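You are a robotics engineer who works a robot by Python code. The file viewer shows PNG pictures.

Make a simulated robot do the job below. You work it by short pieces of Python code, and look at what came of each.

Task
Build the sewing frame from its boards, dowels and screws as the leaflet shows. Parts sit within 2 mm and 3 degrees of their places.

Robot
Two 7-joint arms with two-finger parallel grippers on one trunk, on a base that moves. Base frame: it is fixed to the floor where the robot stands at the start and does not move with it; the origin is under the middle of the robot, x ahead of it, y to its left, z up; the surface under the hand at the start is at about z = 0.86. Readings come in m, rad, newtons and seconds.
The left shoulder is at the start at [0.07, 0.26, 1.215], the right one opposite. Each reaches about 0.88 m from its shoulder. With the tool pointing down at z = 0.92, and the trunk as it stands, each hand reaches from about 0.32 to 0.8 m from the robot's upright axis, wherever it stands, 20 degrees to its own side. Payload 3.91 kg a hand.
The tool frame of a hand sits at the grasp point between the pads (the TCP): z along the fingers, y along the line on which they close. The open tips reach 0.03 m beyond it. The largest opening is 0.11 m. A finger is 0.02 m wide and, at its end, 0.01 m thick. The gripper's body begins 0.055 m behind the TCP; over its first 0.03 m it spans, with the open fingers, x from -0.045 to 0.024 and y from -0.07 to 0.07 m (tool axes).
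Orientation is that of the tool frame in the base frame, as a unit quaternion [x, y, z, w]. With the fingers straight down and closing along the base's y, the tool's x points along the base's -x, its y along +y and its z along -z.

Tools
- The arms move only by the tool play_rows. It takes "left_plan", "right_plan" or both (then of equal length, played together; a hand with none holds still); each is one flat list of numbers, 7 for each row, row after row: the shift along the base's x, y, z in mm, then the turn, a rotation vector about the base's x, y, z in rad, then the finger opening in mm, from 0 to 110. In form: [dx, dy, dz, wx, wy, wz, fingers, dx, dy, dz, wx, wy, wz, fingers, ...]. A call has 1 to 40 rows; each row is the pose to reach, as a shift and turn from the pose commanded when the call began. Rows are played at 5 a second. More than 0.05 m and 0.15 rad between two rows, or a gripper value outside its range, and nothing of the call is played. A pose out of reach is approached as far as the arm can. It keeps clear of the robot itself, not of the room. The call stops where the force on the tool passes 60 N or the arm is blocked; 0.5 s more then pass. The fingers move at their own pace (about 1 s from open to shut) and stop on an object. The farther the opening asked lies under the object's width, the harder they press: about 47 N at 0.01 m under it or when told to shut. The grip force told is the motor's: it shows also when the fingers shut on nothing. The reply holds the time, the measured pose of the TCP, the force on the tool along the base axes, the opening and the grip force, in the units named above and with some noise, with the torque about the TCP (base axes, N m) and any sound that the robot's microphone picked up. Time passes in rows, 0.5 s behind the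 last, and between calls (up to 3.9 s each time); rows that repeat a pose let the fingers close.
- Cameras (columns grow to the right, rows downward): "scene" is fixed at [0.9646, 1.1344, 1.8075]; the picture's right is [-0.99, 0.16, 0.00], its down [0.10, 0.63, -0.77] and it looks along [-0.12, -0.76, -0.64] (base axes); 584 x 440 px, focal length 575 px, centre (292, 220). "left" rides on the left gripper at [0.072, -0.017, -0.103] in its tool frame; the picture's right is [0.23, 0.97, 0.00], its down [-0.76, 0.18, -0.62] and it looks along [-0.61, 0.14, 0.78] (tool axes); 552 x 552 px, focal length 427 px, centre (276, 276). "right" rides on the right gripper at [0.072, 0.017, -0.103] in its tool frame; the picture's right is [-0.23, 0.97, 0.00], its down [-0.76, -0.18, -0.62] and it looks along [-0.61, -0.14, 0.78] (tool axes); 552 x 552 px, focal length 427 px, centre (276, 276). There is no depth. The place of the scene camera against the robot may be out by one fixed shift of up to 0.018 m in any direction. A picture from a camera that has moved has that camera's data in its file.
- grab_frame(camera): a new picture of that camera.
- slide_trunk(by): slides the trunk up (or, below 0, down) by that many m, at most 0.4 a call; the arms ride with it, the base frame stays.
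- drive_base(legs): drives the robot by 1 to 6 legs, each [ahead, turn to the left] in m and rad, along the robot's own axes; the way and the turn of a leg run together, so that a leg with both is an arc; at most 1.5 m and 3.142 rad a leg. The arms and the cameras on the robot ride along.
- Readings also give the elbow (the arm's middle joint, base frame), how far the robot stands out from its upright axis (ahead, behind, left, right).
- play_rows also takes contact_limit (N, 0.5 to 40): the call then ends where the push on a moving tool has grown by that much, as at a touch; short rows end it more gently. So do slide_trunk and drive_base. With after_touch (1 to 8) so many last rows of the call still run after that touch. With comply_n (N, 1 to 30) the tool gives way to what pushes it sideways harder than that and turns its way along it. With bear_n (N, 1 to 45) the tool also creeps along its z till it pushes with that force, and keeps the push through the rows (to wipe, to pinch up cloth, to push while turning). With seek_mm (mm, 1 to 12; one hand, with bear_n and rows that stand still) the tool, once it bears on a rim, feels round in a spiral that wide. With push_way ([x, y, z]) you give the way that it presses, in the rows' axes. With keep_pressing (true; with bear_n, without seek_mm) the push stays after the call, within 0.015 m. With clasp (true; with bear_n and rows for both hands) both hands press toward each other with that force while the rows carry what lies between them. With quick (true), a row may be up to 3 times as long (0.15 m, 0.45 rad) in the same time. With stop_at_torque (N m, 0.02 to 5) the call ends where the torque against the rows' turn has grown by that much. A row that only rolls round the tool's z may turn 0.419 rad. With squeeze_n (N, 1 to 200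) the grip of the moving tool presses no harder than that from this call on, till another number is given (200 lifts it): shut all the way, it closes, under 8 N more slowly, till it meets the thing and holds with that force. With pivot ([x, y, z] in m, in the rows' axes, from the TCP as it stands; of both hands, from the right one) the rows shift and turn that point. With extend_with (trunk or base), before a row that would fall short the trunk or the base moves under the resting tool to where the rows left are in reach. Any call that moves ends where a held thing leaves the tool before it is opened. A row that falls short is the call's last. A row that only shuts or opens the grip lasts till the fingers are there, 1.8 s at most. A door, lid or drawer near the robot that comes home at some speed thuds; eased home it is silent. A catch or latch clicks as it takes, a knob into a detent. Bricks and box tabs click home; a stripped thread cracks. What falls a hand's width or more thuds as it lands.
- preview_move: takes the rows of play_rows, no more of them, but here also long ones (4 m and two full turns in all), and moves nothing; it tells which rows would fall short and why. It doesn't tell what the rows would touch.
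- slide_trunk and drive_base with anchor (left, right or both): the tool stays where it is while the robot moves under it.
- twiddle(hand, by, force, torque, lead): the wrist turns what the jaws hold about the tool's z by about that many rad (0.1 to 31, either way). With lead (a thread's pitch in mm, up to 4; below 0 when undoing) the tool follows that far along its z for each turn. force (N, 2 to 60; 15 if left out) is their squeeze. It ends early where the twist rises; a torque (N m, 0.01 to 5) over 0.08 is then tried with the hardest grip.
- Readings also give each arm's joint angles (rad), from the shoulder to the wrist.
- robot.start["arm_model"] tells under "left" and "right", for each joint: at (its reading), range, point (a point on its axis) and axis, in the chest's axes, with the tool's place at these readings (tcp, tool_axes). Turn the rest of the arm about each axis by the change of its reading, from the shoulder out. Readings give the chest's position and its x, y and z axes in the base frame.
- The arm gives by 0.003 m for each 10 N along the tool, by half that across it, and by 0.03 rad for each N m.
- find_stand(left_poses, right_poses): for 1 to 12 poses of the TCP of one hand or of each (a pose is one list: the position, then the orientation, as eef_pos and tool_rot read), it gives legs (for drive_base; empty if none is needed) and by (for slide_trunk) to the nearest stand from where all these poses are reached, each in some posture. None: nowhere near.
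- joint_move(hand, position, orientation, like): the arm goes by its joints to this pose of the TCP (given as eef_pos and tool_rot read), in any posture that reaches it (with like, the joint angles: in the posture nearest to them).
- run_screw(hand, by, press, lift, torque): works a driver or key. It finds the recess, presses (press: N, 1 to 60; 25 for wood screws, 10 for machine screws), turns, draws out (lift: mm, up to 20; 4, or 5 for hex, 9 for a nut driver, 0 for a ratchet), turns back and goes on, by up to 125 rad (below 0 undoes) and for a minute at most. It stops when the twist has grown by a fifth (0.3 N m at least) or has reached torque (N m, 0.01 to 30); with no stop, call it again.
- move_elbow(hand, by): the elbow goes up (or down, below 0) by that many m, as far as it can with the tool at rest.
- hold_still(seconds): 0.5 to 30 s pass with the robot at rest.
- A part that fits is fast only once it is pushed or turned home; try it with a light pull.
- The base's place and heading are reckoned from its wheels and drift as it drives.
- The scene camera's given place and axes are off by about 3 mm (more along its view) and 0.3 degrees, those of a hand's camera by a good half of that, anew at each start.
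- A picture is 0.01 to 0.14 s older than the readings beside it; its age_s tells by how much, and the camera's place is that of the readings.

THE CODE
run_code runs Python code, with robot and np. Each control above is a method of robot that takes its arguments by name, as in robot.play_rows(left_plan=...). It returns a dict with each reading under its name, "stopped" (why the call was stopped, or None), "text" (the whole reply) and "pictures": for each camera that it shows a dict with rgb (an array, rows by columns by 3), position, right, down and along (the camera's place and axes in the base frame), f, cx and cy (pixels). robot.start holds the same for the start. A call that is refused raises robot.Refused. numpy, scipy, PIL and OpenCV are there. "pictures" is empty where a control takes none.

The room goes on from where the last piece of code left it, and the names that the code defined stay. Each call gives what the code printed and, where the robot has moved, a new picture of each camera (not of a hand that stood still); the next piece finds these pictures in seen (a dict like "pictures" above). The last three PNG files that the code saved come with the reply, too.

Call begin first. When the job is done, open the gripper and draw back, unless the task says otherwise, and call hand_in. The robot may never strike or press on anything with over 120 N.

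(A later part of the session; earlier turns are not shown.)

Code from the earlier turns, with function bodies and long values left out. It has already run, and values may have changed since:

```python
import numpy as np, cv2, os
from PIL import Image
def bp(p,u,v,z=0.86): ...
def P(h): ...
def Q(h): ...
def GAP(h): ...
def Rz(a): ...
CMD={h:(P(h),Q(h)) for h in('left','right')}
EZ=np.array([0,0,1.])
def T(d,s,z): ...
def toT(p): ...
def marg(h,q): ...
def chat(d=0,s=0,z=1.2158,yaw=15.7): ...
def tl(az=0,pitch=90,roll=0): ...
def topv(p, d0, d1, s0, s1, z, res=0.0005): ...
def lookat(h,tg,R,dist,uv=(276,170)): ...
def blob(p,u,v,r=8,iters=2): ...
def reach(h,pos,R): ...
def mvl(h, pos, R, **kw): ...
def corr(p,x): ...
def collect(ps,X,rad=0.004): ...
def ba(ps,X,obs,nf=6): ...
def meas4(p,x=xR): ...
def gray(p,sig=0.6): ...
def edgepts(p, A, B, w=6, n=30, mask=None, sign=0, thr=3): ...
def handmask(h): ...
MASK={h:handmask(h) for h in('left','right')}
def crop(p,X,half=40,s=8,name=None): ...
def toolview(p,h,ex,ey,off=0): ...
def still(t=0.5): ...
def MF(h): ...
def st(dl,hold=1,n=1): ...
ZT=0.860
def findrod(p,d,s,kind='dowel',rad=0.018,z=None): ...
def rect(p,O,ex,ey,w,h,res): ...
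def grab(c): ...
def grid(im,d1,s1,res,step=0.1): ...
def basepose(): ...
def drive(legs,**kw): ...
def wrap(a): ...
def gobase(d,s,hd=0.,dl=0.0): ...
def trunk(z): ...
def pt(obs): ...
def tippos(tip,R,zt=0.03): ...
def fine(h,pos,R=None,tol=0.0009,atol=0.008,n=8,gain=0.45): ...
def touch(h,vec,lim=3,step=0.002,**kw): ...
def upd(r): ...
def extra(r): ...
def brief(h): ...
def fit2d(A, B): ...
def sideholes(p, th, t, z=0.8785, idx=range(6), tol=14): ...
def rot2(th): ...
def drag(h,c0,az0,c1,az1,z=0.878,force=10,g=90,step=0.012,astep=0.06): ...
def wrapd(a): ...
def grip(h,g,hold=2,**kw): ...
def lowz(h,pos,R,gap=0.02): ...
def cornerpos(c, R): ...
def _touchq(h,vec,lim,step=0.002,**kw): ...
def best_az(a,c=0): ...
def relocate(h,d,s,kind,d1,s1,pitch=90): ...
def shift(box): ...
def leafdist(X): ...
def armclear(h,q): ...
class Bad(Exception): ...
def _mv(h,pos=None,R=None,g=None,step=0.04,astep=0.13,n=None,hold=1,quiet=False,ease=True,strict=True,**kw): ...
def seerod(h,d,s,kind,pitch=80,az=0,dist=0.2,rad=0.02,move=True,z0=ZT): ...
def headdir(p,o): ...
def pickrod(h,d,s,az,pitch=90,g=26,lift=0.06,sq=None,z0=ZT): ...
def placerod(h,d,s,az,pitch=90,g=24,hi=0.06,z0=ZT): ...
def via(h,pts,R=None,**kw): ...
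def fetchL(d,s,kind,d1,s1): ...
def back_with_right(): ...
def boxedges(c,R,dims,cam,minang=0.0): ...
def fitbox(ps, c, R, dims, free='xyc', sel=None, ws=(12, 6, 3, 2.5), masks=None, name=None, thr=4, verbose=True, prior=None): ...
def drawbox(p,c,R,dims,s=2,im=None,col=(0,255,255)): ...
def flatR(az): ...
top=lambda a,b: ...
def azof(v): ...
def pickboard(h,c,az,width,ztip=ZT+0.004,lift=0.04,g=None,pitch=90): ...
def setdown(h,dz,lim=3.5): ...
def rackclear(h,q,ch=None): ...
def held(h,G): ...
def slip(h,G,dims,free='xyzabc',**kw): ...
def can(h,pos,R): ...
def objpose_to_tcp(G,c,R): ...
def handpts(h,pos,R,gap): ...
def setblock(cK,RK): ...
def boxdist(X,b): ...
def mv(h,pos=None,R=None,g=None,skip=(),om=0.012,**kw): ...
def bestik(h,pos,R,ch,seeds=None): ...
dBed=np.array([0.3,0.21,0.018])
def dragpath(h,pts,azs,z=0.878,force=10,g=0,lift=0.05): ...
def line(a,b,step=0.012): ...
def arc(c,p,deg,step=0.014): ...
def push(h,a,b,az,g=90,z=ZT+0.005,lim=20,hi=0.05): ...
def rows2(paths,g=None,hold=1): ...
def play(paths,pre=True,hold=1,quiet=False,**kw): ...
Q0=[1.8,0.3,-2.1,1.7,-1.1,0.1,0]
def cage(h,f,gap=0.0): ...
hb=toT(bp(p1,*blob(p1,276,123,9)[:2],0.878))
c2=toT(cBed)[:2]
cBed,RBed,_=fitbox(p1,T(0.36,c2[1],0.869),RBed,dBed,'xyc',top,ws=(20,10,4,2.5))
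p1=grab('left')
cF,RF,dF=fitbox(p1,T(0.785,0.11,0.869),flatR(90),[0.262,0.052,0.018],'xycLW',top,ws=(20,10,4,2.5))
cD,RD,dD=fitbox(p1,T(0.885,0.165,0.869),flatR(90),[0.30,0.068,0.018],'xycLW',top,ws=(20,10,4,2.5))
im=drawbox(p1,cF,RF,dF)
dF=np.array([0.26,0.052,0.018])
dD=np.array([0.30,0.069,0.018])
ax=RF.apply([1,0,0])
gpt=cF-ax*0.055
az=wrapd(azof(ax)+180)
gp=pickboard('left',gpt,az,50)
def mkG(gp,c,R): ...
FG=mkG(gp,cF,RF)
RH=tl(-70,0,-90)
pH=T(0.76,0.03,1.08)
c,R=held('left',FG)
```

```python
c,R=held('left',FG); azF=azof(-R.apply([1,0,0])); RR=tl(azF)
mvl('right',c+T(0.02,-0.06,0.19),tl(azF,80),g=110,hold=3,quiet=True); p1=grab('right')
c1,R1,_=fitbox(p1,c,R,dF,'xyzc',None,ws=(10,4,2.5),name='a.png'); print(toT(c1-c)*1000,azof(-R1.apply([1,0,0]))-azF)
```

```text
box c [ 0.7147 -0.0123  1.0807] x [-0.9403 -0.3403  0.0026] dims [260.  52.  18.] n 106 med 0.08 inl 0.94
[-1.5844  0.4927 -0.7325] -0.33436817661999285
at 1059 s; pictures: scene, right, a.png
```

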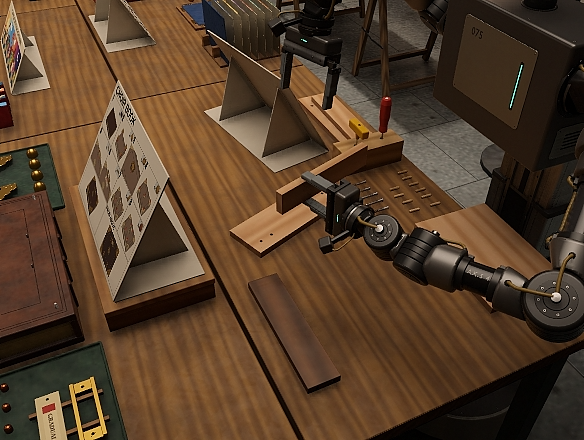

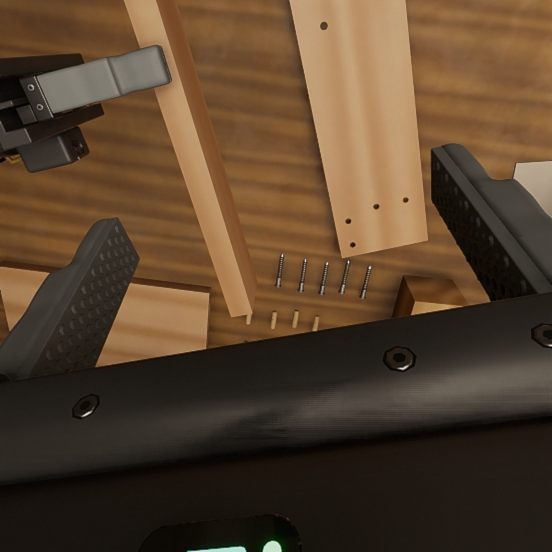

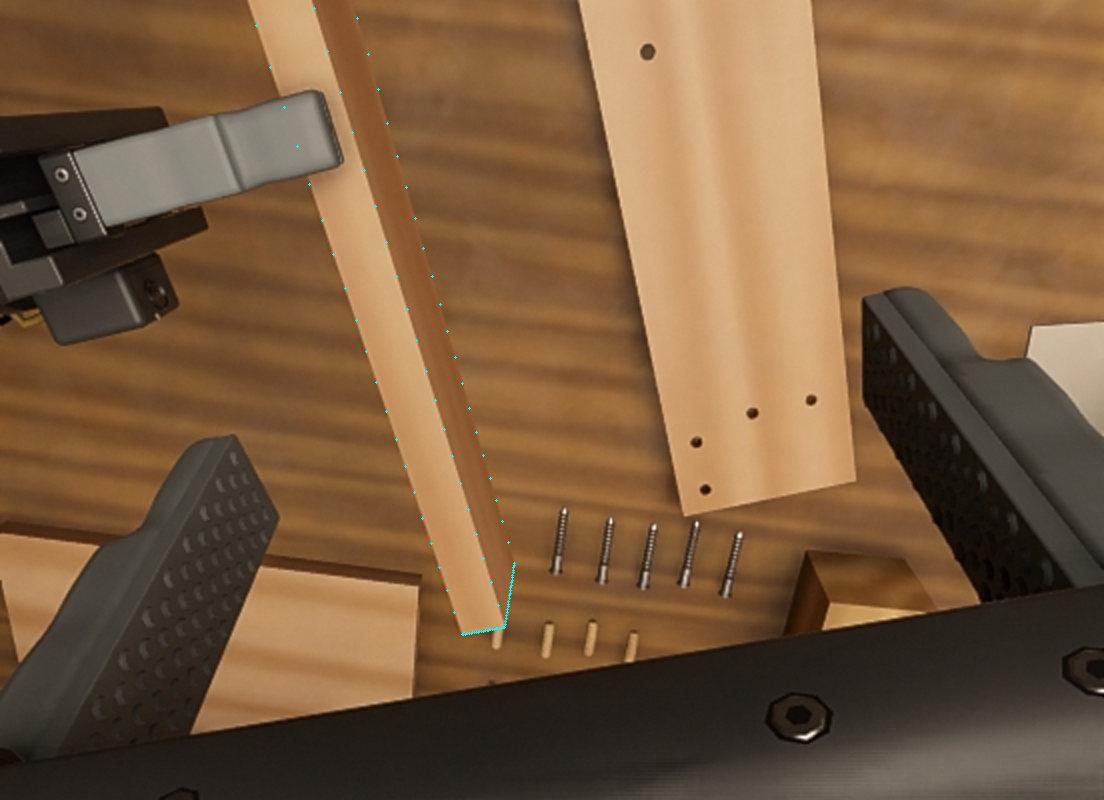

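```python
cm=(c+c1)/2; RR=tl(azF); pR=cm+EZ*0.021
mv('right',pR+EZ*0.07,RR,g=40,quiet=True,skip=('hand',))
r=_touchq('right',[0,0,-0.07],4,step=0.005); assert not r['stopped']
print(fine('right',pR,RR)); grip('right',0,hold=4); brief('right'); brief('left')
FG=mkG((P('right'),Q('right')),cm,R); FG[0][1]=0
grip('left',80); _mv('left',CMD['left'][0]-RH.apply([0,0,0.08]),quiet=True); still(); print(MF('right'))
mv('right',T(0.66,-0.17,1.2),quiet=True)
mv('left',T(0.74,0.22,1.12),tl(-60,60,-30),quiet=True); mv('left',T(0.80,0.2,1.1),tl(0,75),g=110,quiet=True,hold=3)
p1=grab('left'); cD,RD,_=fitbox(p1,cD,RD,dD,'xyc',top)
```

```text
[-0.5  0.1 -0.5]
right t 1066.2 dsz [ 0.7146 -0.0121  1.1012] z [-0. -0. -1.] F [-0.  -0.5  0. ] gap 0.0175 gf 46.9 marg 0.44 
left t 1066.2 dsz [0.7591 0.0305 1.0817] z [ 0.34 -0.94  0.  ] F [-0.3  0.7 -2.6] gap 0.0518 gf 47.1 marg 0.67 
[-0.03 -0.08  0.27]
box c [0.8752 0.1781 0.869 ] x [-0.0322  0.9995  0.    ] dims [300.  69.  18.] n 71 med 0.09 inl 0.76
at 1077 s; pictures: scene, right, left
```

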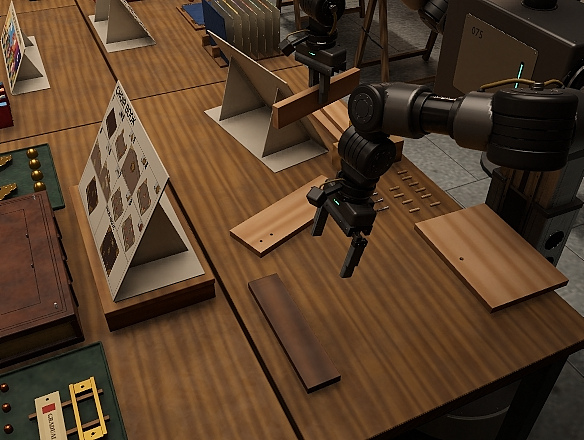

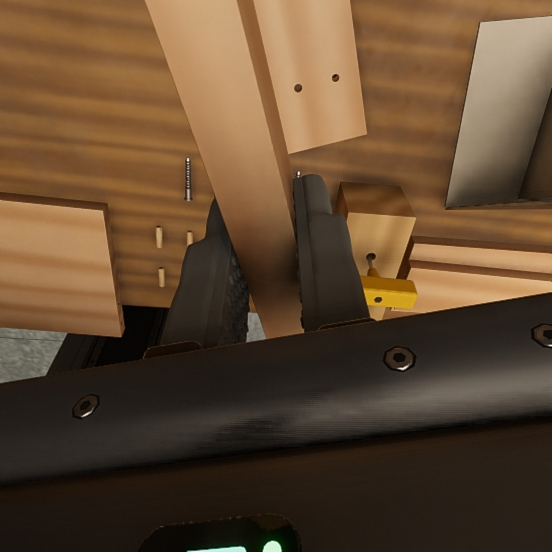

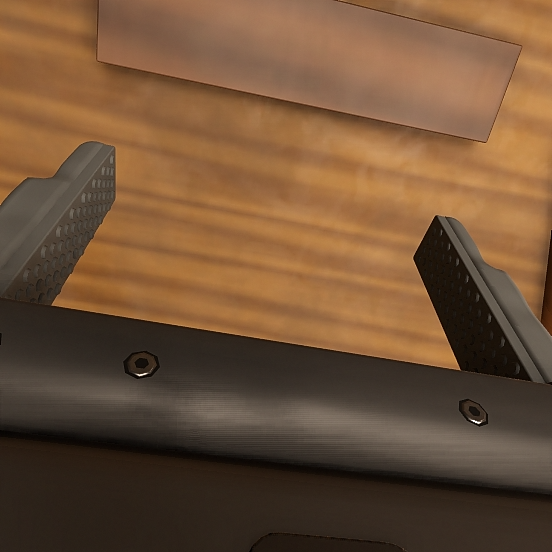

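```python
ax=RD.apply([1,0,0]); az=azof(ax)
mvl('left',np.r_[cD[:2],0.98],tl(az),g=91,quiet=True)
gp=pickboard('left',cD,az,69); DG=mkG(gp,cD,RD); DG[0][1]=0
mv('left',T(0.76,0.34,1.08),quiet=True)
drive([[-0.17,0]])
mv('right',T(0.44,-0.33,1.2),tl(40),quiet=True); mv('right',T(0.42,-0.50,1.16),tl(88),hold=3,quiet=True); p1=grab('right'); p2=grab('scene')
Image.fromarray(grid(topv(p1,0.28,0.6,-0.75,-0.25,0.896,0.0008),0.6,-0.25,0.0008,0.05)).save('a.png')
```

```text
board: gap 0.0699 weight [-0.2  0.  -2.4] torque [ 0.02  0.01 -0.02]
Traceback (most recent call last):
  File "code83", line 7, in <module>
    mv('right',T(0.44,-0.33,1.2),tl(40),quiet=True); mv('right',T(0.42,-0.50,1.16),tl(88),hold=3,quiet=True); p1=grab('right'); p2=grab('scene')
                                                     ~~^^^^^^^^^^^^^^^^^^^^^^^^^^^^^^^^^^^^^^^^^^^^^^^^^^^^^
  File "code69", line 35, in mv
    return _mv_pre(h,pos,R,g,**kw)
  File "code65", line 8, in mv
    if not ok: raise Bad('preview: '+t)
               ^^^^^^^^^^^^^^^^^^^^^^^^
Bad: preview: right hand would fall short: row 5, 6, 7 (row 5: joint 3, 5 at its end (1 is at the shoulder); short by 0.007 m and 0.035 rad; another posture of the arm reaches the last pose; with extend_with the robot looks for a place from which the rows are in reach)
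at 1096 s; pictures: scene, right, left
```

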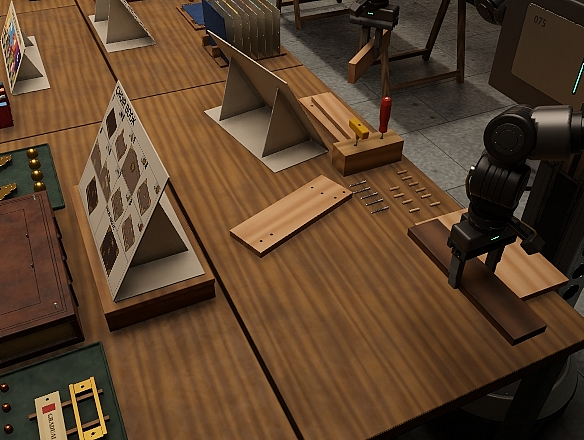

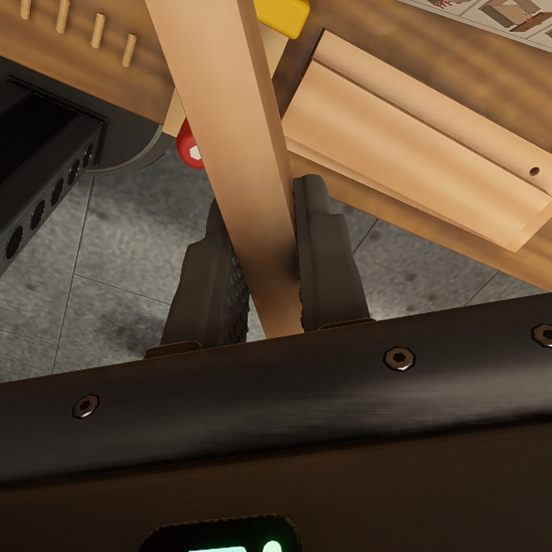

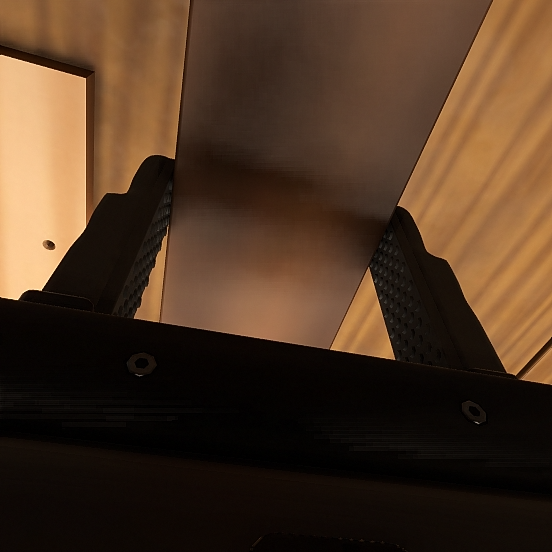

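```python
p1=grab('right'); dB=np.array([0.30,0.07,0.018]); dD=dB.copy()
print([toT(bp(p1,*u,0.896)).round(3) for u in[(313,59),(283,128),(513,236)]])
mk=MASK['right'].copy(); mk[:,:300]=1
cB,RB,_=fitbox(p1,T(0.40,-0.515,0.887),flatR(92),dB,'xyc',top,masks=[mk],ws=(15,8,4,2.5))
trunk(1.36)
drive([[0,np.radians(-25)]]); print(basepose())
Rt=tl(azof(RB.apply([1,0,0]))); pos=cB+EZ*(0.009+0.026+0.021); print(toT(pos),reach('right',pos,Rt))
mv('right',pos+EZ*0.2,Rt,quiet=True); mv('right',pos+EZ*0.012,quiet=True,hold=2)
```

```text
[array([ 0.443, -0.366,  0.896]), array([ 0.377, -0.37 ,  0.896]), array([ 0.384, -0.665,  0.896])]
box c [ 0.3982 -0.5165  0.887 ] x [-0.0245  0.9997  0.    ] dims [300.  70.  18.] n 19 med 0.01 inl 1.00
(np.float64(0.061335156444724905), np.float64(0.024932881580377368), np.float64(-0.4240166925631097))
[ 0.3982 -0.5165  0.943 ] True
at 1105 s; pictures: scene, right, left
```

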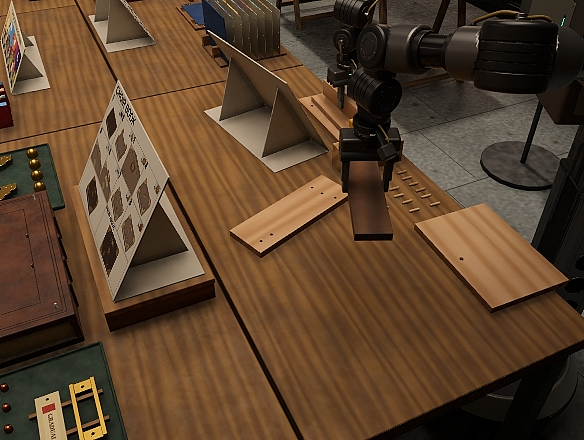

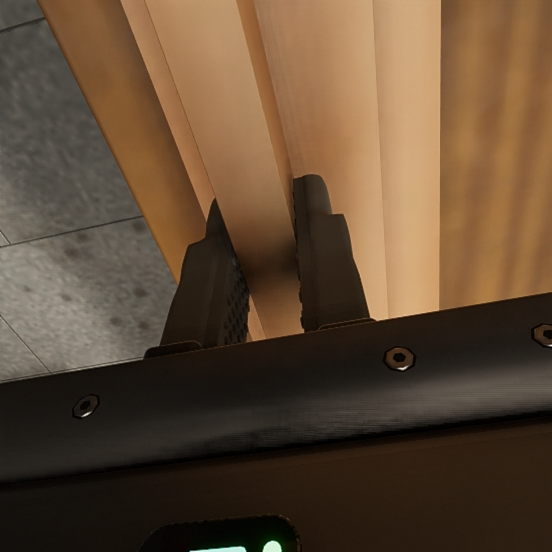

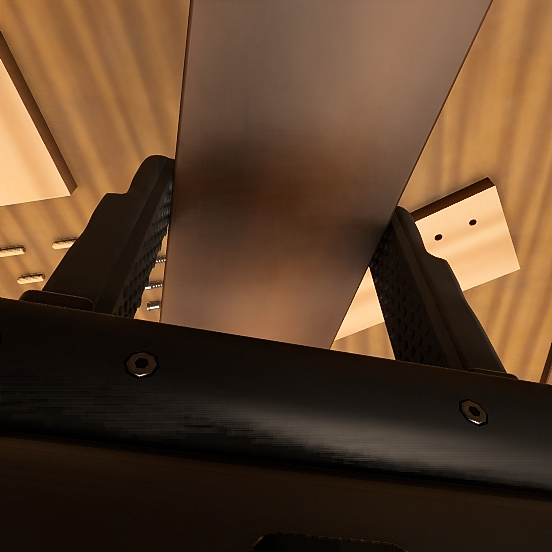

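```python
setdown('right',0.02); print(toT(P('right')-pos)); grip('right',24,hold=1); grip('right',40)
cFs,RFs=held('right',FG); _mv('right',CMD['right'][0]+EZ*0.07,quiet=True,step=0.02)
mv('right',T(0.42,-0.48,1.22),tl(20,85),g=110,quiet=True)
drive([[0,-basepose()[2]]]); drive([[0.17,0]],contact_limit=8); print(basepose()); trunk(1.30)
mv('right',T(0.75,-0.17,1.22),tl(0,66),hold=3,quiet=True); p1=grab('right')
dS=np.array([0.112,0.33,0.018])
def sidefrom(th,t,z=0.869):
    c=rot2(th)@[0.056,0.165]+t; return T(c[0],c[1],z),flatR(np.degrees(th))
cS,RS=sidefrom(np.radians(-69),np.array([0.585,-0.175]))
cS,RS,_=fitbox(p1,cS,RS,dS,'xyc',top,ws=(25,12,5,2.5),name='a.png')
```

```text
[-0.0017  0.0005 -0.0007]
(np.float64(0.2325249110157977), np.float64(0.022726543008019885), np.float64(0.01898330743689025))
box c [ 0.7467 -0.1484  0.869 ] x [ 0.366  -0.9306  0.    ] dims [112. 330.  18.] n 76 med 0.32 inl 1.00
at 1123 s; pictures: scene, right, left, a.png
```

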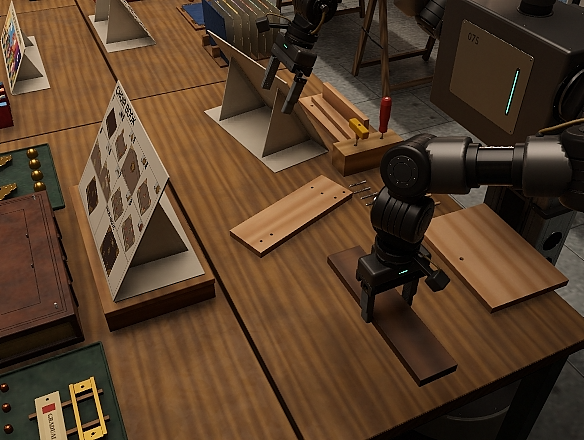

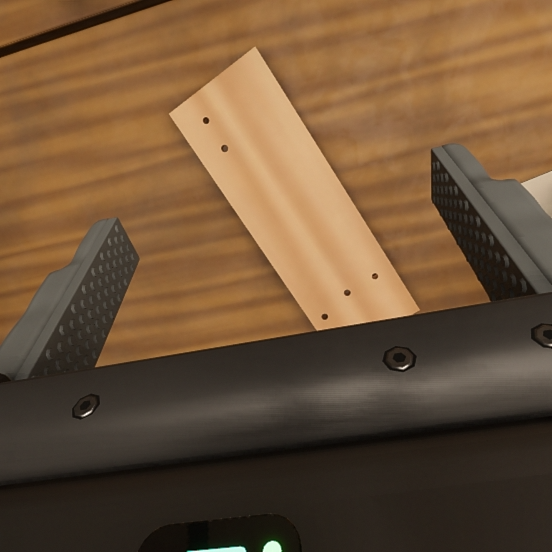

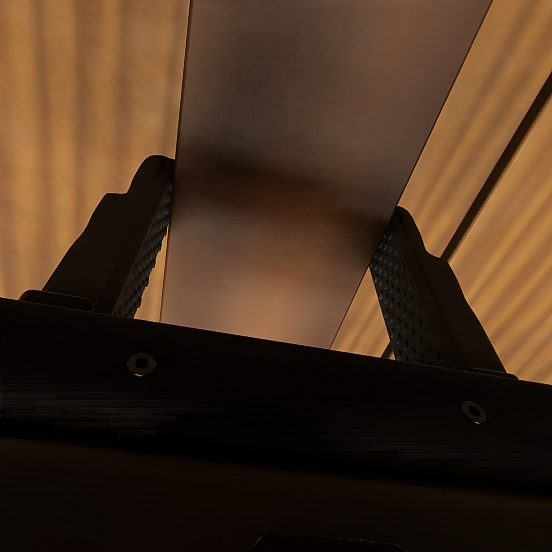

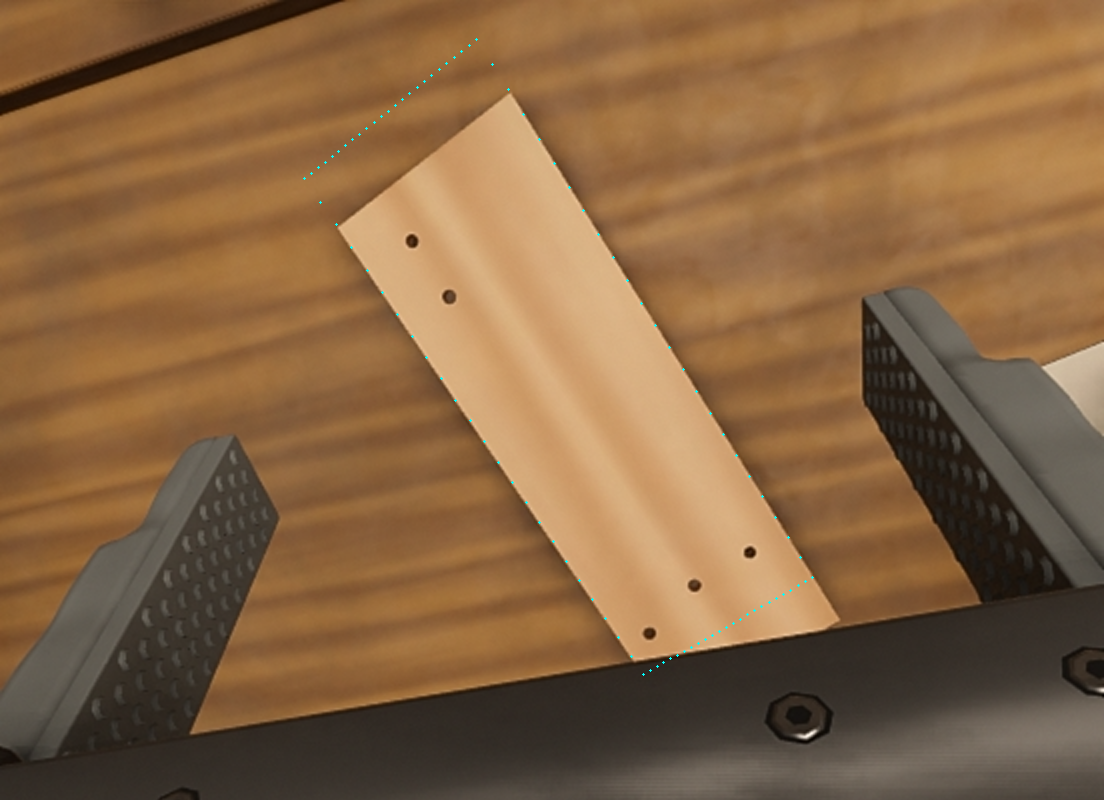

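```python
cS,RS,_=fitbox(p1,cS-RS.apply([0,0.028,0]),RS,dS,'xyc',top,ws=(12,5,2.5))
ez_=toT(RS.apply([0,1,0]))[:2]; ey_=toT(RS.apply([1,0,0]))[:2]; c2=toT(cS)[:2]; azZ=azof(RS.apply([0,1,0]))
a=c2-ez_*(0.165+0.016); print(a,a+ey_*0.03,a-ey_*0.03)
mv('right',T(0.62,-0.19,1.08),tl(azZ),g=40,quiet=True)
push('right',a,a+ez_*0.066,azZ,g=40)
mvl('right',T(0.79,-0.13,1.2),tl(0,66),g=110,hold=3,quiet=True); p1=grab('right')
cS,RS,_=fitbox(p1,cS+RS.apply([0,0.06,0]),RS,dS,'xyc',top,ws=(16,8,4,2.5))
def pusharc(h,c,azZ,loc,cor,deg,g=90,flip=0):
    # fingers' middle at loc (Y,Z from the centre), turning about cor by deg
    Rm=rot2(np.radians(azZ-90)); a=c+Rm@loc; o=c+Rm@cor; n=np.sign(loc[0])*(Rm@[1,0])
    pts=arc(o,a,deg,0.010); azs=azZ+90+flip+np.linspace(0,deg,len(pts)); z=ZT+0.035
    for x,aa in list(zip(pts,azs))[::4]: assert reach(h,T(*x,z),tl(aa)),x
    mvl(h,T(*(a+n*0.008),z+0.05),tl(azs[0]),g=g,quiet=True); mv(h,T(*(a+n*0.008),z+0.022),quiet=True,floor=0.86)
    assert not _touchq(h,[0,0,-0.022],3,step=0.003)['stopped']
    play({h:[(T(*x,z),tl(aa)) for x,aa in zip(pts,azs)]},contact_limit=20)
    n=rot2(np.radians(deg))@n; _mv(h,CMD[h][0]+T(*n,0)*0.004,quiet=True); _mv(h,CMD[h][0]+EZ*0.05,quiet=True)
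    c1=o+rot2(np.radians(deg))@(c-o); return T(*c1,0.869),flatR(azZ-90+deg)
cS,RS=pusharc('right',toT(cS)[:2],azof(RS.apply([0,1,0])),[0.066,0.075],[0,-0.165],35,flip=-180)
mvl('right',T(0.74,-0.08,1.2),tl(0,66),g=110,hold=3,quiet=True); p1=grab('right')
Image.fromarray(drawbox(p1,cS,RS,dS,1)).save('a.png')
```

```text
box c [ 0.7197 -0.159   0.869 ] x [ 0.3663 -0.9305  0.    ] dims [112. 330.  18.] n 83 med 0.27 inl 1.00
[ 0.5512 -0.2253] [ 0.5622 -0.2533] [ 0.5403 -0.1974]
right t 1133.1 dsz [ 0.6129 -0.2015  0.8952] z [-0. -0. -1.] F [-2.7 -0.8  2.4] gap 0.0401 gf 0.0 marg 0.33 
box c [ 0.775  -0.1379  0.869 ] x [ 0.363  -0.9318  0.    ] dims [112. 330.  18.] n 90 med 0.26 inl 0.99
right t 1150.5 dsz [ 0.8108 -0.0342  0.8934] z [-0. -0. -1.] F [ 1.5 -0.8  0.4] gap 0.09 gf 0.1 marg 0.40
at 1155 s; pictures: scene, right, a.png
```

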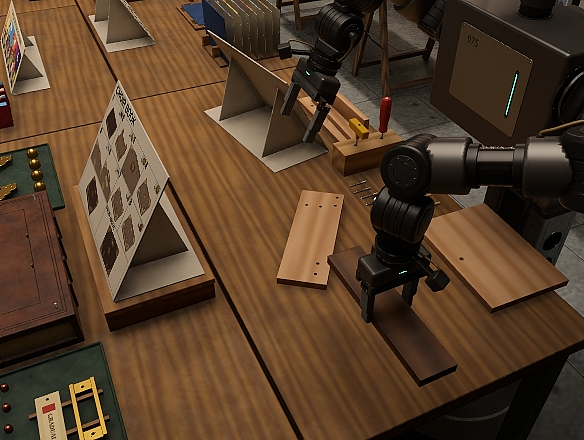

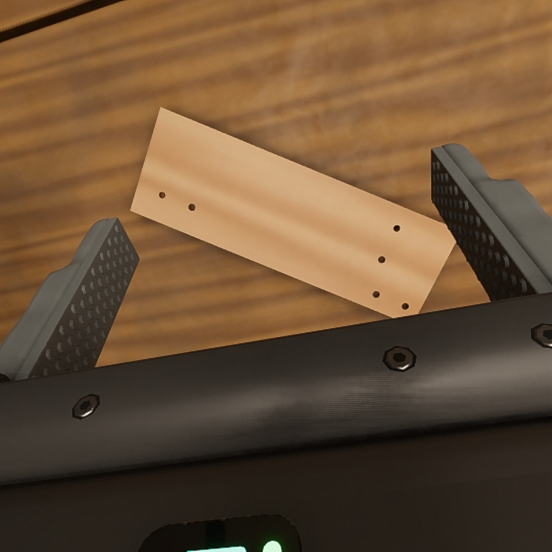

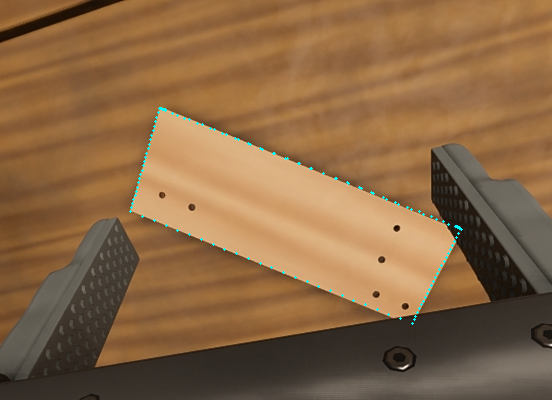

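```python
cS,RS,_=fitbox(p1,cS,RS,dS,'xyc',top,ws=(8,4,2.5)); azZ=azof(RS.apply([0,1,0]))
mv('left',T(0.72,0.42,1.12),quiet=True)
cS,RS=pusharc('right',toT(cS)[:2],azZ,[0.066,0.075],[0,-0.165],90-azZ,flip=-180)
c2=toT(cS)[:2]; print(c2)
push('right',c2+[0,-0.165-0.016],[c2[0],0.0-0.01],90,g=80)
mvl('right',T(0.66,0.06,1.22),tl(15,68),g=110,hold=3,quiet=True); p1=grab('right')
cS,RS,_=fitbox(p1,T(c2[0],0.165,0.869),flatR(0),dS,'xyc',top,ws=(16,8,4,2.5)); c2=toT(cS)[:2]
push('right',c2+[0.056+0.016,-0.035],[0.51+0.112+0.01,c2[1]-0.035],0,g=105)
mvl('right',T(0.64,-0.15,1.15),tl(15,75),g=110,quiet=True)
```

```text
box c [ 0.7126 -0.0603  0.869 ] x [ 0.8262 -0.5634  0.    ] dims [112. 330.  18.] n 95 med 0.30 inl 0.91
right t 1168.1 dsz [0.6846 0.0447 0.8942] z [ 0. -0. -1.] F [2.7 0.2 0.4] gap 0.09 gf 0.1 marg 0.27 
[ 0.6196 -0.0317]
right t 1184.7 dsz [ 0.6189 -0.0091  0.895 ] z [-0. -0. -1.] F [ 0.2 -2.3  1.6] gap 0.0802 gf 0.0 marg 0.34 
box c [0.6175 0.1661 0.869 ] x [ 1.     -0.0068  0.    ] dims [112. 330.  18.] n 87 med 0.27 inl 1.00
right t 1198.8 dsz [0.6311 0.1321 0.8937] z [-0. -0. -1.] F [ 2.   0.3 -0.2] gap 0.1051 gf 0.1 marg 0.07
at 1203 s; pictures: scene, right, left
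```

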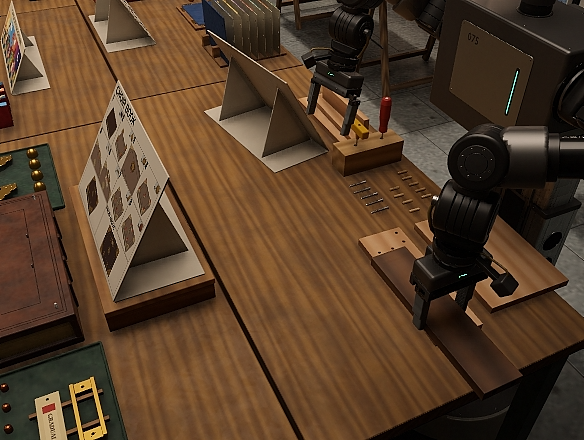

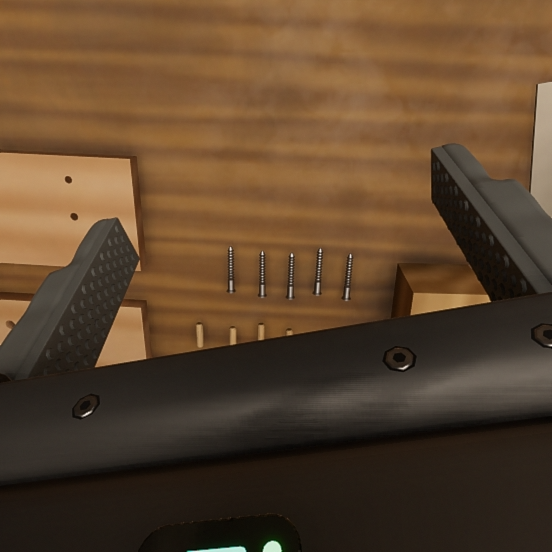

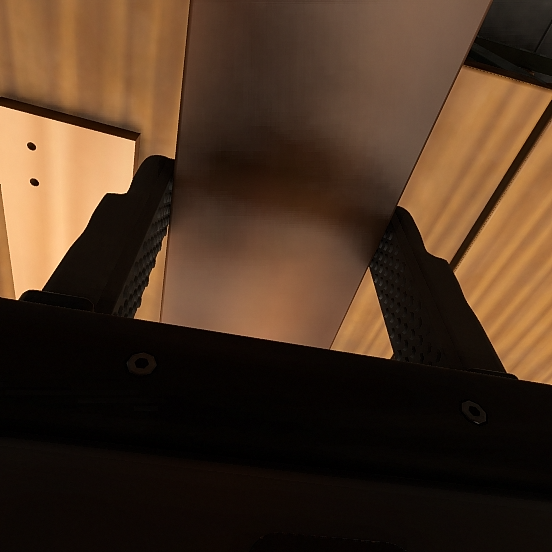

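```python
def putheld(h,G,c,R,g,hi=0.08,lim=3.5,up=0.06,**kw):
    pos,Rt=objpose_to_tcp(G,c,R)
    mvl(h,pos+EZ*hi,Rt,quiet=True,**kw); mv(h,pos+EZ*0.008,quiet=True,floor=0.86,step=0.025,**kw); setdown(h,0.016,lim)
    print('put',(toT(P(h)-pos)*1000).round(1)); out=held(h,G)
    grip(h,GAP(h)*1000+6,hold=1); grip(h,g,hold=0); _mv(h,CMD[h][0]+EZ*up,quiet=True,step=0.025); return out
cD,RD=putheld('left',DG,T(0.70,0.27,0.869),flatR(90),90)
mvl('left',T(0.66,0.30,1.2),tl(0,75),g=110,quiet=True)
mv('right',T(0.62,-0.25,1.24),tl(15,75),quiet=True); trunk(1.36)
drive([[-0.16,0]]); drive([[0,np.radians(-25)-basepose()[2]]]); print(basepose())
mvl('right',T(0.44,-0.52,1.17),tl(0,88),hold=3,quiet=True); p1=grab('right')
cFs,RFs,_=fitbox(p1,cFs,RFs,dF,'xyc',lambda a,b:a[1]>0 and b[1]>0,ws=(10,5,2.5),name='a.png')
```

```text
put [-1.6  0.5 -0.5]
(np.float64(0.07132320860006489), np.float64(0.02129436345589204), np.float64(-0.4420166925631097))
box c [ 0.3965 -0.5122  0.9223] x [ 0.0234 -0.9997 -0.0023] dims [260.  52.  18.] n 87 med 0.13 inl 1.00
at 1224 s; pictures: scene, right, left, a.png
```

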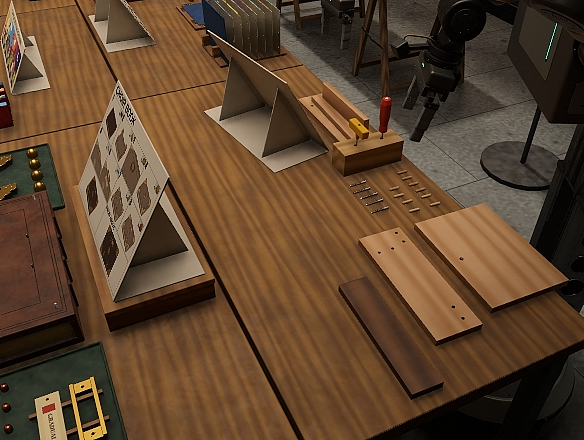

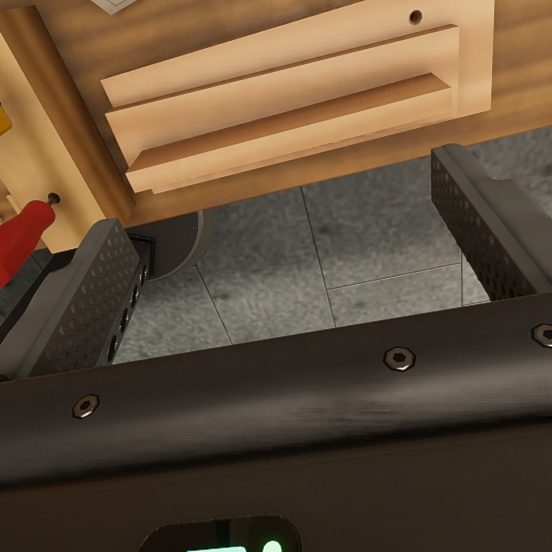

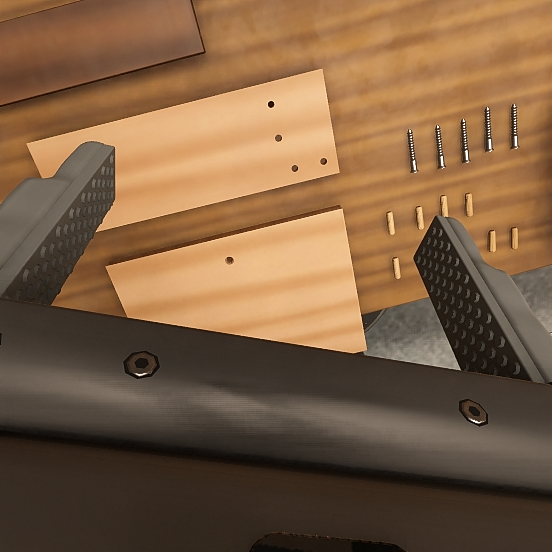

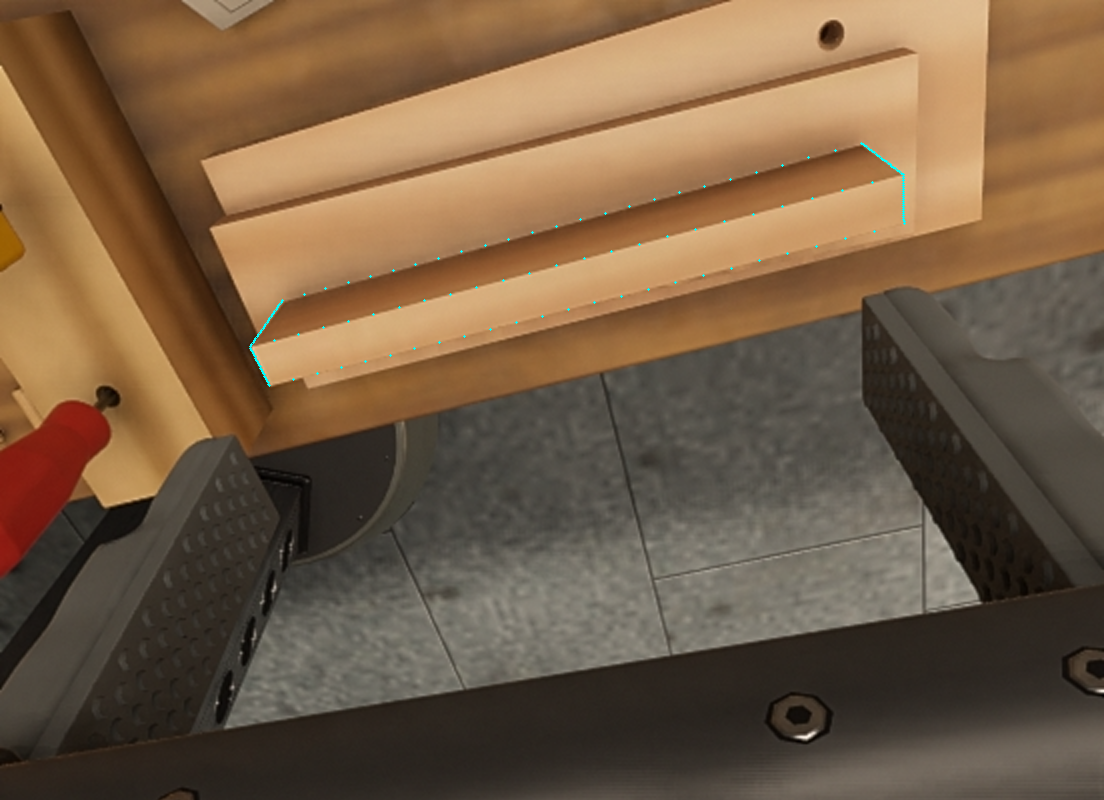

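```python
def pickfoot(cFs,RFs,az):
    RR=tl(az); pR=np.array(cFs)+EZ*0.021
    mvl('right',pR+EZ*0.09,RR,g=40,quiet=True); mv('right',pR+EZ*0.045,quiet=True); fine('right',pR+EZ*0.045,RR,tol=0.0015,n=3)
    assert not _touchq('right',[0,0,-0.045],3,step=0.005)['stopped']
    fine('right',pR,RR,tol=0.0012,n=4); grip('right',0,hold=4); G=mkG((P('right'),Q('right')),cFs,RFs); G[0][1]=0
    _mv('right',CMD['right'][0]+EZ*0.05,quiet=True,step=0.02); print('gap',GAP('right')); return G
FG=pickfoot(cFs,RFs,azof(-RFs.apply([1,0,0])))
via('right',[(0.40,-0.51,1.17),(0.44,-0.30,1.18)])
drive([[0,np.radians(18)]]); print(basepose())
RFt=Rz(90-azof(-RFs.apply([1,0,0])))*RFs
via('right',[(0.585,-0.18,1.18)],tl(90))
cFs,RFs=putheld('right',FG,T(0.59,-0.185,0.886),RFt,40,hi=0.15,up=0.08)
via('right',[(0.55,-0.17,1.2)],tl(30,85),g=110)
drive([[0,np.radians(-18)]])
mvl('right',T(0.44,-0.52,1.17),tl(0,88),hold=3,quiet=True); p1=grab('right')
cB,RB,_=fitbox(p1,cB,RB,dB,'xyc',top,ws=(8,4,2.5))
az=azof(RB.apply([1,0,0])); mvl('right',np.r_[cB[:2],1.1],tl(az),g=92,quiet=True)
gp=pickboard('right',cB,az,70,ztip=0.882); BG=mkG(gp,cB,RB); BG[0][1]=0
via('right',[(0.40,-0.51,1.15),(0.44,-0.30,1.16)])
drive([[0,-basepose()[2]]]); drive([[0.07,0]]); print(basepose())
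via('right',[(0.62,-0.1,1.15)],tl(90))
```

```text
gap 0.0175
(np.float64(0.07174993323942189), np.float64(0.024290678873561813), np.float64(-0.12001669256310973))
put [ 0.5  1.2 -0.2]
box c [ 0.3941 -0.5165  0.887 ] x [-0.0206  0.9998  0.    ] dims [300.  70.  18.] n 55 med 0.03 inl 0.89
board: gap 0.0699 weight [ 0.   0.1 -2.3] torque [-0.01  0.01 -0.02]
(np.float64(0.14474340390273904), np.float64(0.021224208504642753), np.float64(-0.0070166925631097166))
at 1281 s; pictures: scene, right, left
```

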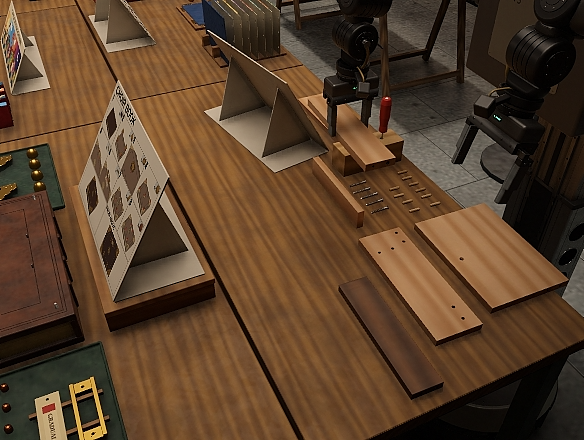

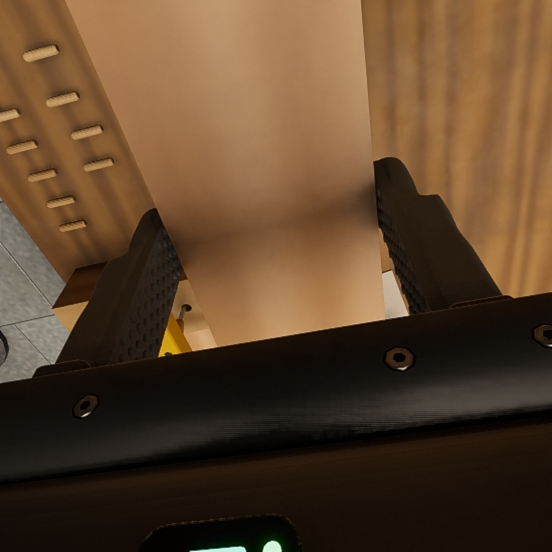

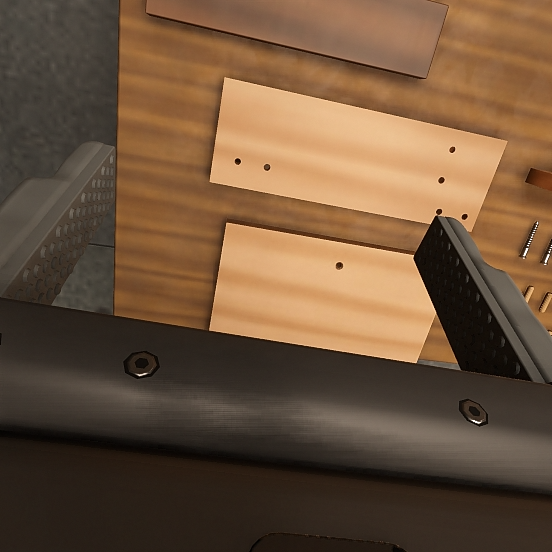

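```python
p1=grab('left'); cS,RS,_=fitbox(p1,T(0.566,0.166,0.869),flatR(0),dS,'xyc',top,ws=(16,8,4,2.5))
c,R=held('right',BG); e=c+R.apply([0.15,0,0]); Rl=tl(-85,-5); pos=lookat('left',e,Rl,0.21,(276,130)); print(toT(e),toT(pos))
mvl('left',pos,Rl,hold=3,quiet=True); p1=grab('left')
im=rect(p1,e+R.apply([0,0.05,0.025]),R.apply([0,-1,0]),R.apply([0,0,-1]),0.1,0.05,0.000125)
Image.fromarray(np.clip(255*(im/255.)**0.5,0,255).astype(np.uint8)).save('a.png'); print(toT(R.apply([0,1,0])))
```

```text
box c [0.5663 0.1647 0.869 ] x [ 1.     -0.0029  0.    ] dims [112. 330.  18.] n 89 med 0.17 inl 1.00
[0.6156 0.0494 1.1253] [0.6068 0.1431 1.1139]
[-1.     -0.005   0.0032]
at 1285 s; pictures: scene, left, a.png
```

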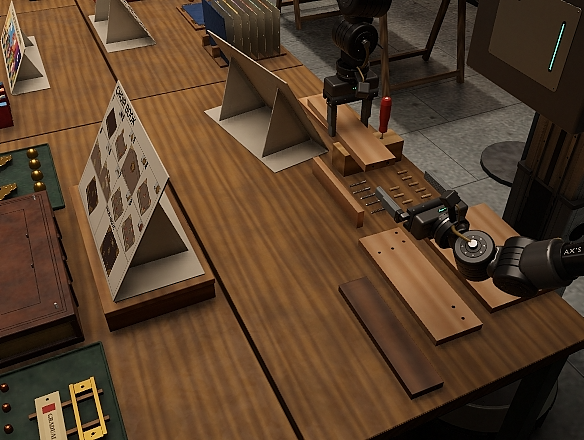

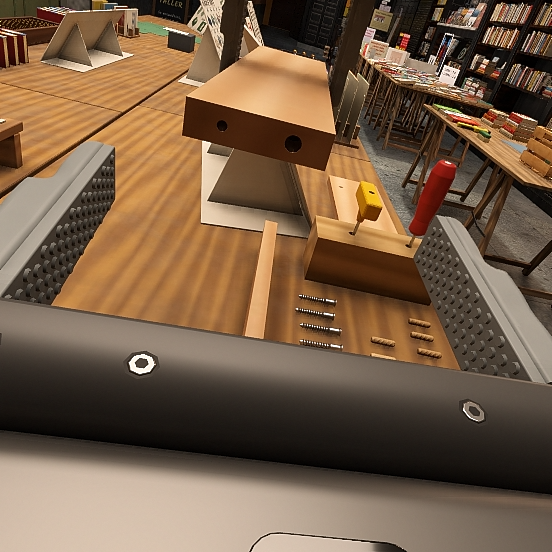

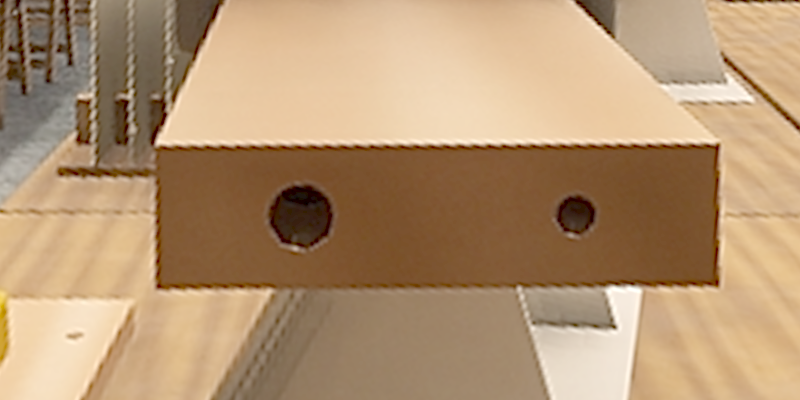

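```python
mv('left',T(0.60,0.26,1.15),tl(-60,30),quiet=True); mv('left',T(0.58,0.25,1.12),tl(0,80),quiet=True)
cB,RB=putheld('right',BG,T(0.715,-0.06,0.869),flatR(90),90,hi=0.15,up=0.1)
via('right',[(0.62,-0.17,1.2)],tl(20,80),g=110)
drive([[-0.06,0]])
mvl('left',T(0.50,0.21,1.14),tl(0,88),hold=3,quiet=True); p1=grab('left')
cBed,RBed,_=fitbox(p1,cBed,RBed,dBed,'xyc',top,ws=(12,5,2.5))
E=edgepts(p1,T(0.295,0.32,ZT),T(0.295,0.40,ZT),12,n=6,mask=MASK['left']); ee=np.array([toT(bp(p1,u,v,ZT))[:2] for u,v in E[:,:2]]); print(ee)
```

```text
put [-4.8  0.2  0.4]
box c [0.3618 0.1542 0.869 ] x [ 0.0016 -1.      0.    ] dims [300. 210.  18.] n 109 med 0.14 inl 1.00
[[0.2934 0.325 ]
 [0.2928 0.3392]]
at 1306 s; pictures: scene, right, left
```

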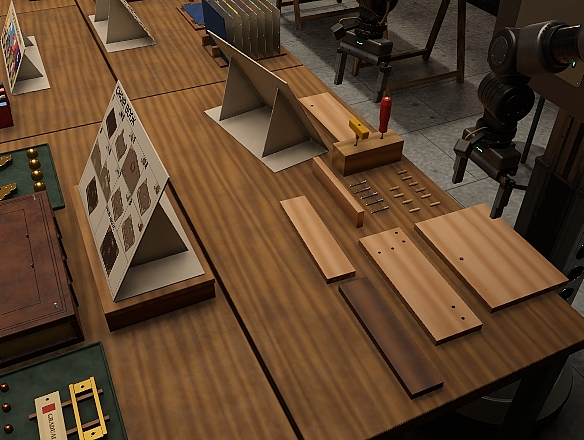

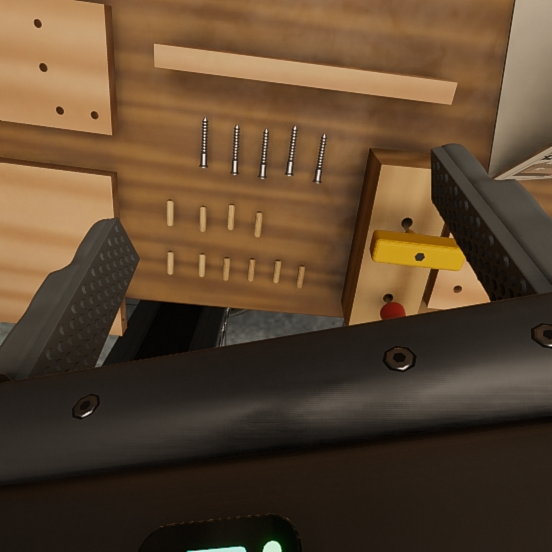

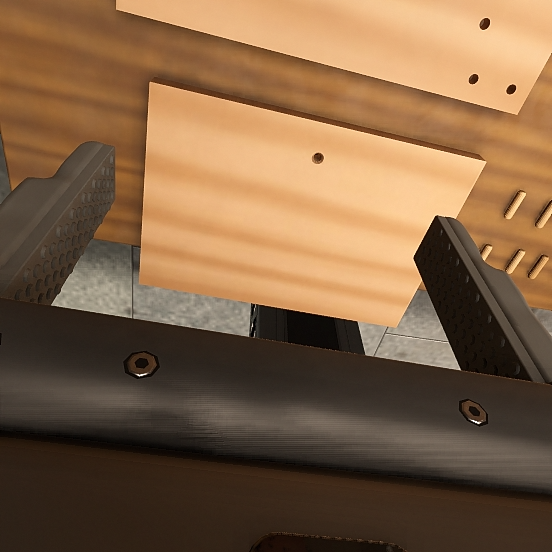

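```python
c2=toT(cBed)[:2]
push('left',[c2[0]+0.105+0.016,c2[1]],[0.325+0.115,c2[1]],0,g=100)
mvl('left',T(0.49,0.21,1.14),tl(0,88),g=110,hold=3,quiet=True); p1=grab('left')
cBed,RBed,_=fitbox(p1,T(0.325,c2[1],0.869),RBed,dBed,'xyc',top,ws=(12,5,2.5))
SEEDL=[[0.6,0.8,-1.6,1.8,0.6,-0.4,-0.5],[0.3,0.4,-1.4,1.7,0.9,0,-0.9],[1.0,0.9,-1.7,2.0,0.3,-0.8,0]]
Ls=[('grip',T(0.261,0.154,0.869),tl(0,0,-90)),('lift',T(0.30,0.15,1.06),tl(-15,0,-180)),('ud',T(0.255,0.15,0.869),tl(-15,0,-270)),('U',T(0.29,0.15,0.921),tl(-15,0,-90)),('RD',T(0.34,0.15,1.01),tl(-15,0,0))]
def insR(az,tilt=40): return tl(az,90+tilt)
Rs=[('dpick',cornerpos(T(0.36,-0.058,ZT),tl(0,40)),tl(0,40)),('spick',cornerpos(T(0.49,-0.095,ZT),tl(0,40)),tl(0,40)),('ins1',T(0.40,0.01,0.92),insR(-110)),('ins2',T(0.42,0.19,0.92),insR(-110)),('fpick',T(0.59,-0.185,0.907),tl(90)),('fput',T(0.39,0.11,0.925),tl(75)),('key',T(0.475,-0.30,1.0),tl(90)),('drive',T(0.42,0.11,1.07),tl(0)),('driveRD',T(0.36,0.14,1.32),tl(0))]
for d0,hd,zc in[(-0.12,8,1.25),(-0.12,8,1.34),(-0.18,8,1.25),(-0.18,8,1.34),(-0.15,0,1.3)]:
    ch=chat(d0,0.0,zc,15.7+hd); o=[]
    for n,p_,R_ in Ls:
        q=bestik('left',p_,R_,ch,SEEDL); o.append('%s %s'%(n,'-' if q is None else '%.2f'%marg('left',q)))
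    for n,p_,R_ in Rs:
        q=bestik('right',p_,R_,ch,[Q0,[1.0,0.8,-1.6,1.8,0,-0.6,-1.2],[1.3,0.8,-1.6,1.8,-0.3,0.4,1.2]]); o.append('%s %s'%(n,'-' if q is None else '%.2f'%marg('right',q)))
    print(d0,hd,zc,' | '.join(o))
```

```text
left t 1313.2 dsz [0.439  0.1549 0.896 ] z [ 0.01 -0.   -1.  ] F [4.  0.9 2. ] gap 0.0999 gf 0.4 marg 0.37 
box c [0.3247 0.1526 0.869 ] x [ 0.003 -1.     0.   ] dims [300. 210.  18.] n 105 med 0.15 inl 0.93
-0.12 8 1.25 grip 0.54 | lift - | ud 0.50 | U 0.38 | RD - | dpick 0.19 | spick 0.56 | ins1 0.59 | ins2 0.51 | fpick 0.31 | fput 0.23 | key 0.29 | drive 0.21 | driveRD 0.05
-0.12 8 1.34 grip 0.61 | lift 0.25 | ud 0.78 | U 0.69 | RD 0.09 | dpick 0.35 | spick 0.73 | ins1 0.76 | ins2 0.48 | fpick 0.16 | fput 0.21 | key 0.34 | drive 0.21 | driveRD 0.13
-0.18 8 1.25 grip 0.62 | lift 0.17 | ud 0.60 | U 0.51 | RD 0.13 | dpick 0.34 | spick 0.73 | ins1 0.70 | ins2 0.47 | fpick - | fput 0.17 | key 0.31 | drive 0.11 | driveRD -
-0.18 8 1.34 grip 0.59 | lift 0.39 | ud 0.76 | U 0.72 | RD 0.28 | dpick 0.52 | spick 0.88 | ins1 0.83 | ins2 0.42 | fpick - | fput 0.11 | key 0.37 | drive 0.12 | driveRD 0.04
-0.15 0 1.3 grip 0.59 | lift 0.12 | ud 0.67 | U 0.54 | RD 0.03 | dpick 0.45 | spick 0.78 | ins1 0.74 | ins2 0.27 | fpick - | fput - | key 0.36 | drive - | driveRD -
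at 1317 s; pictures: scene, left
```

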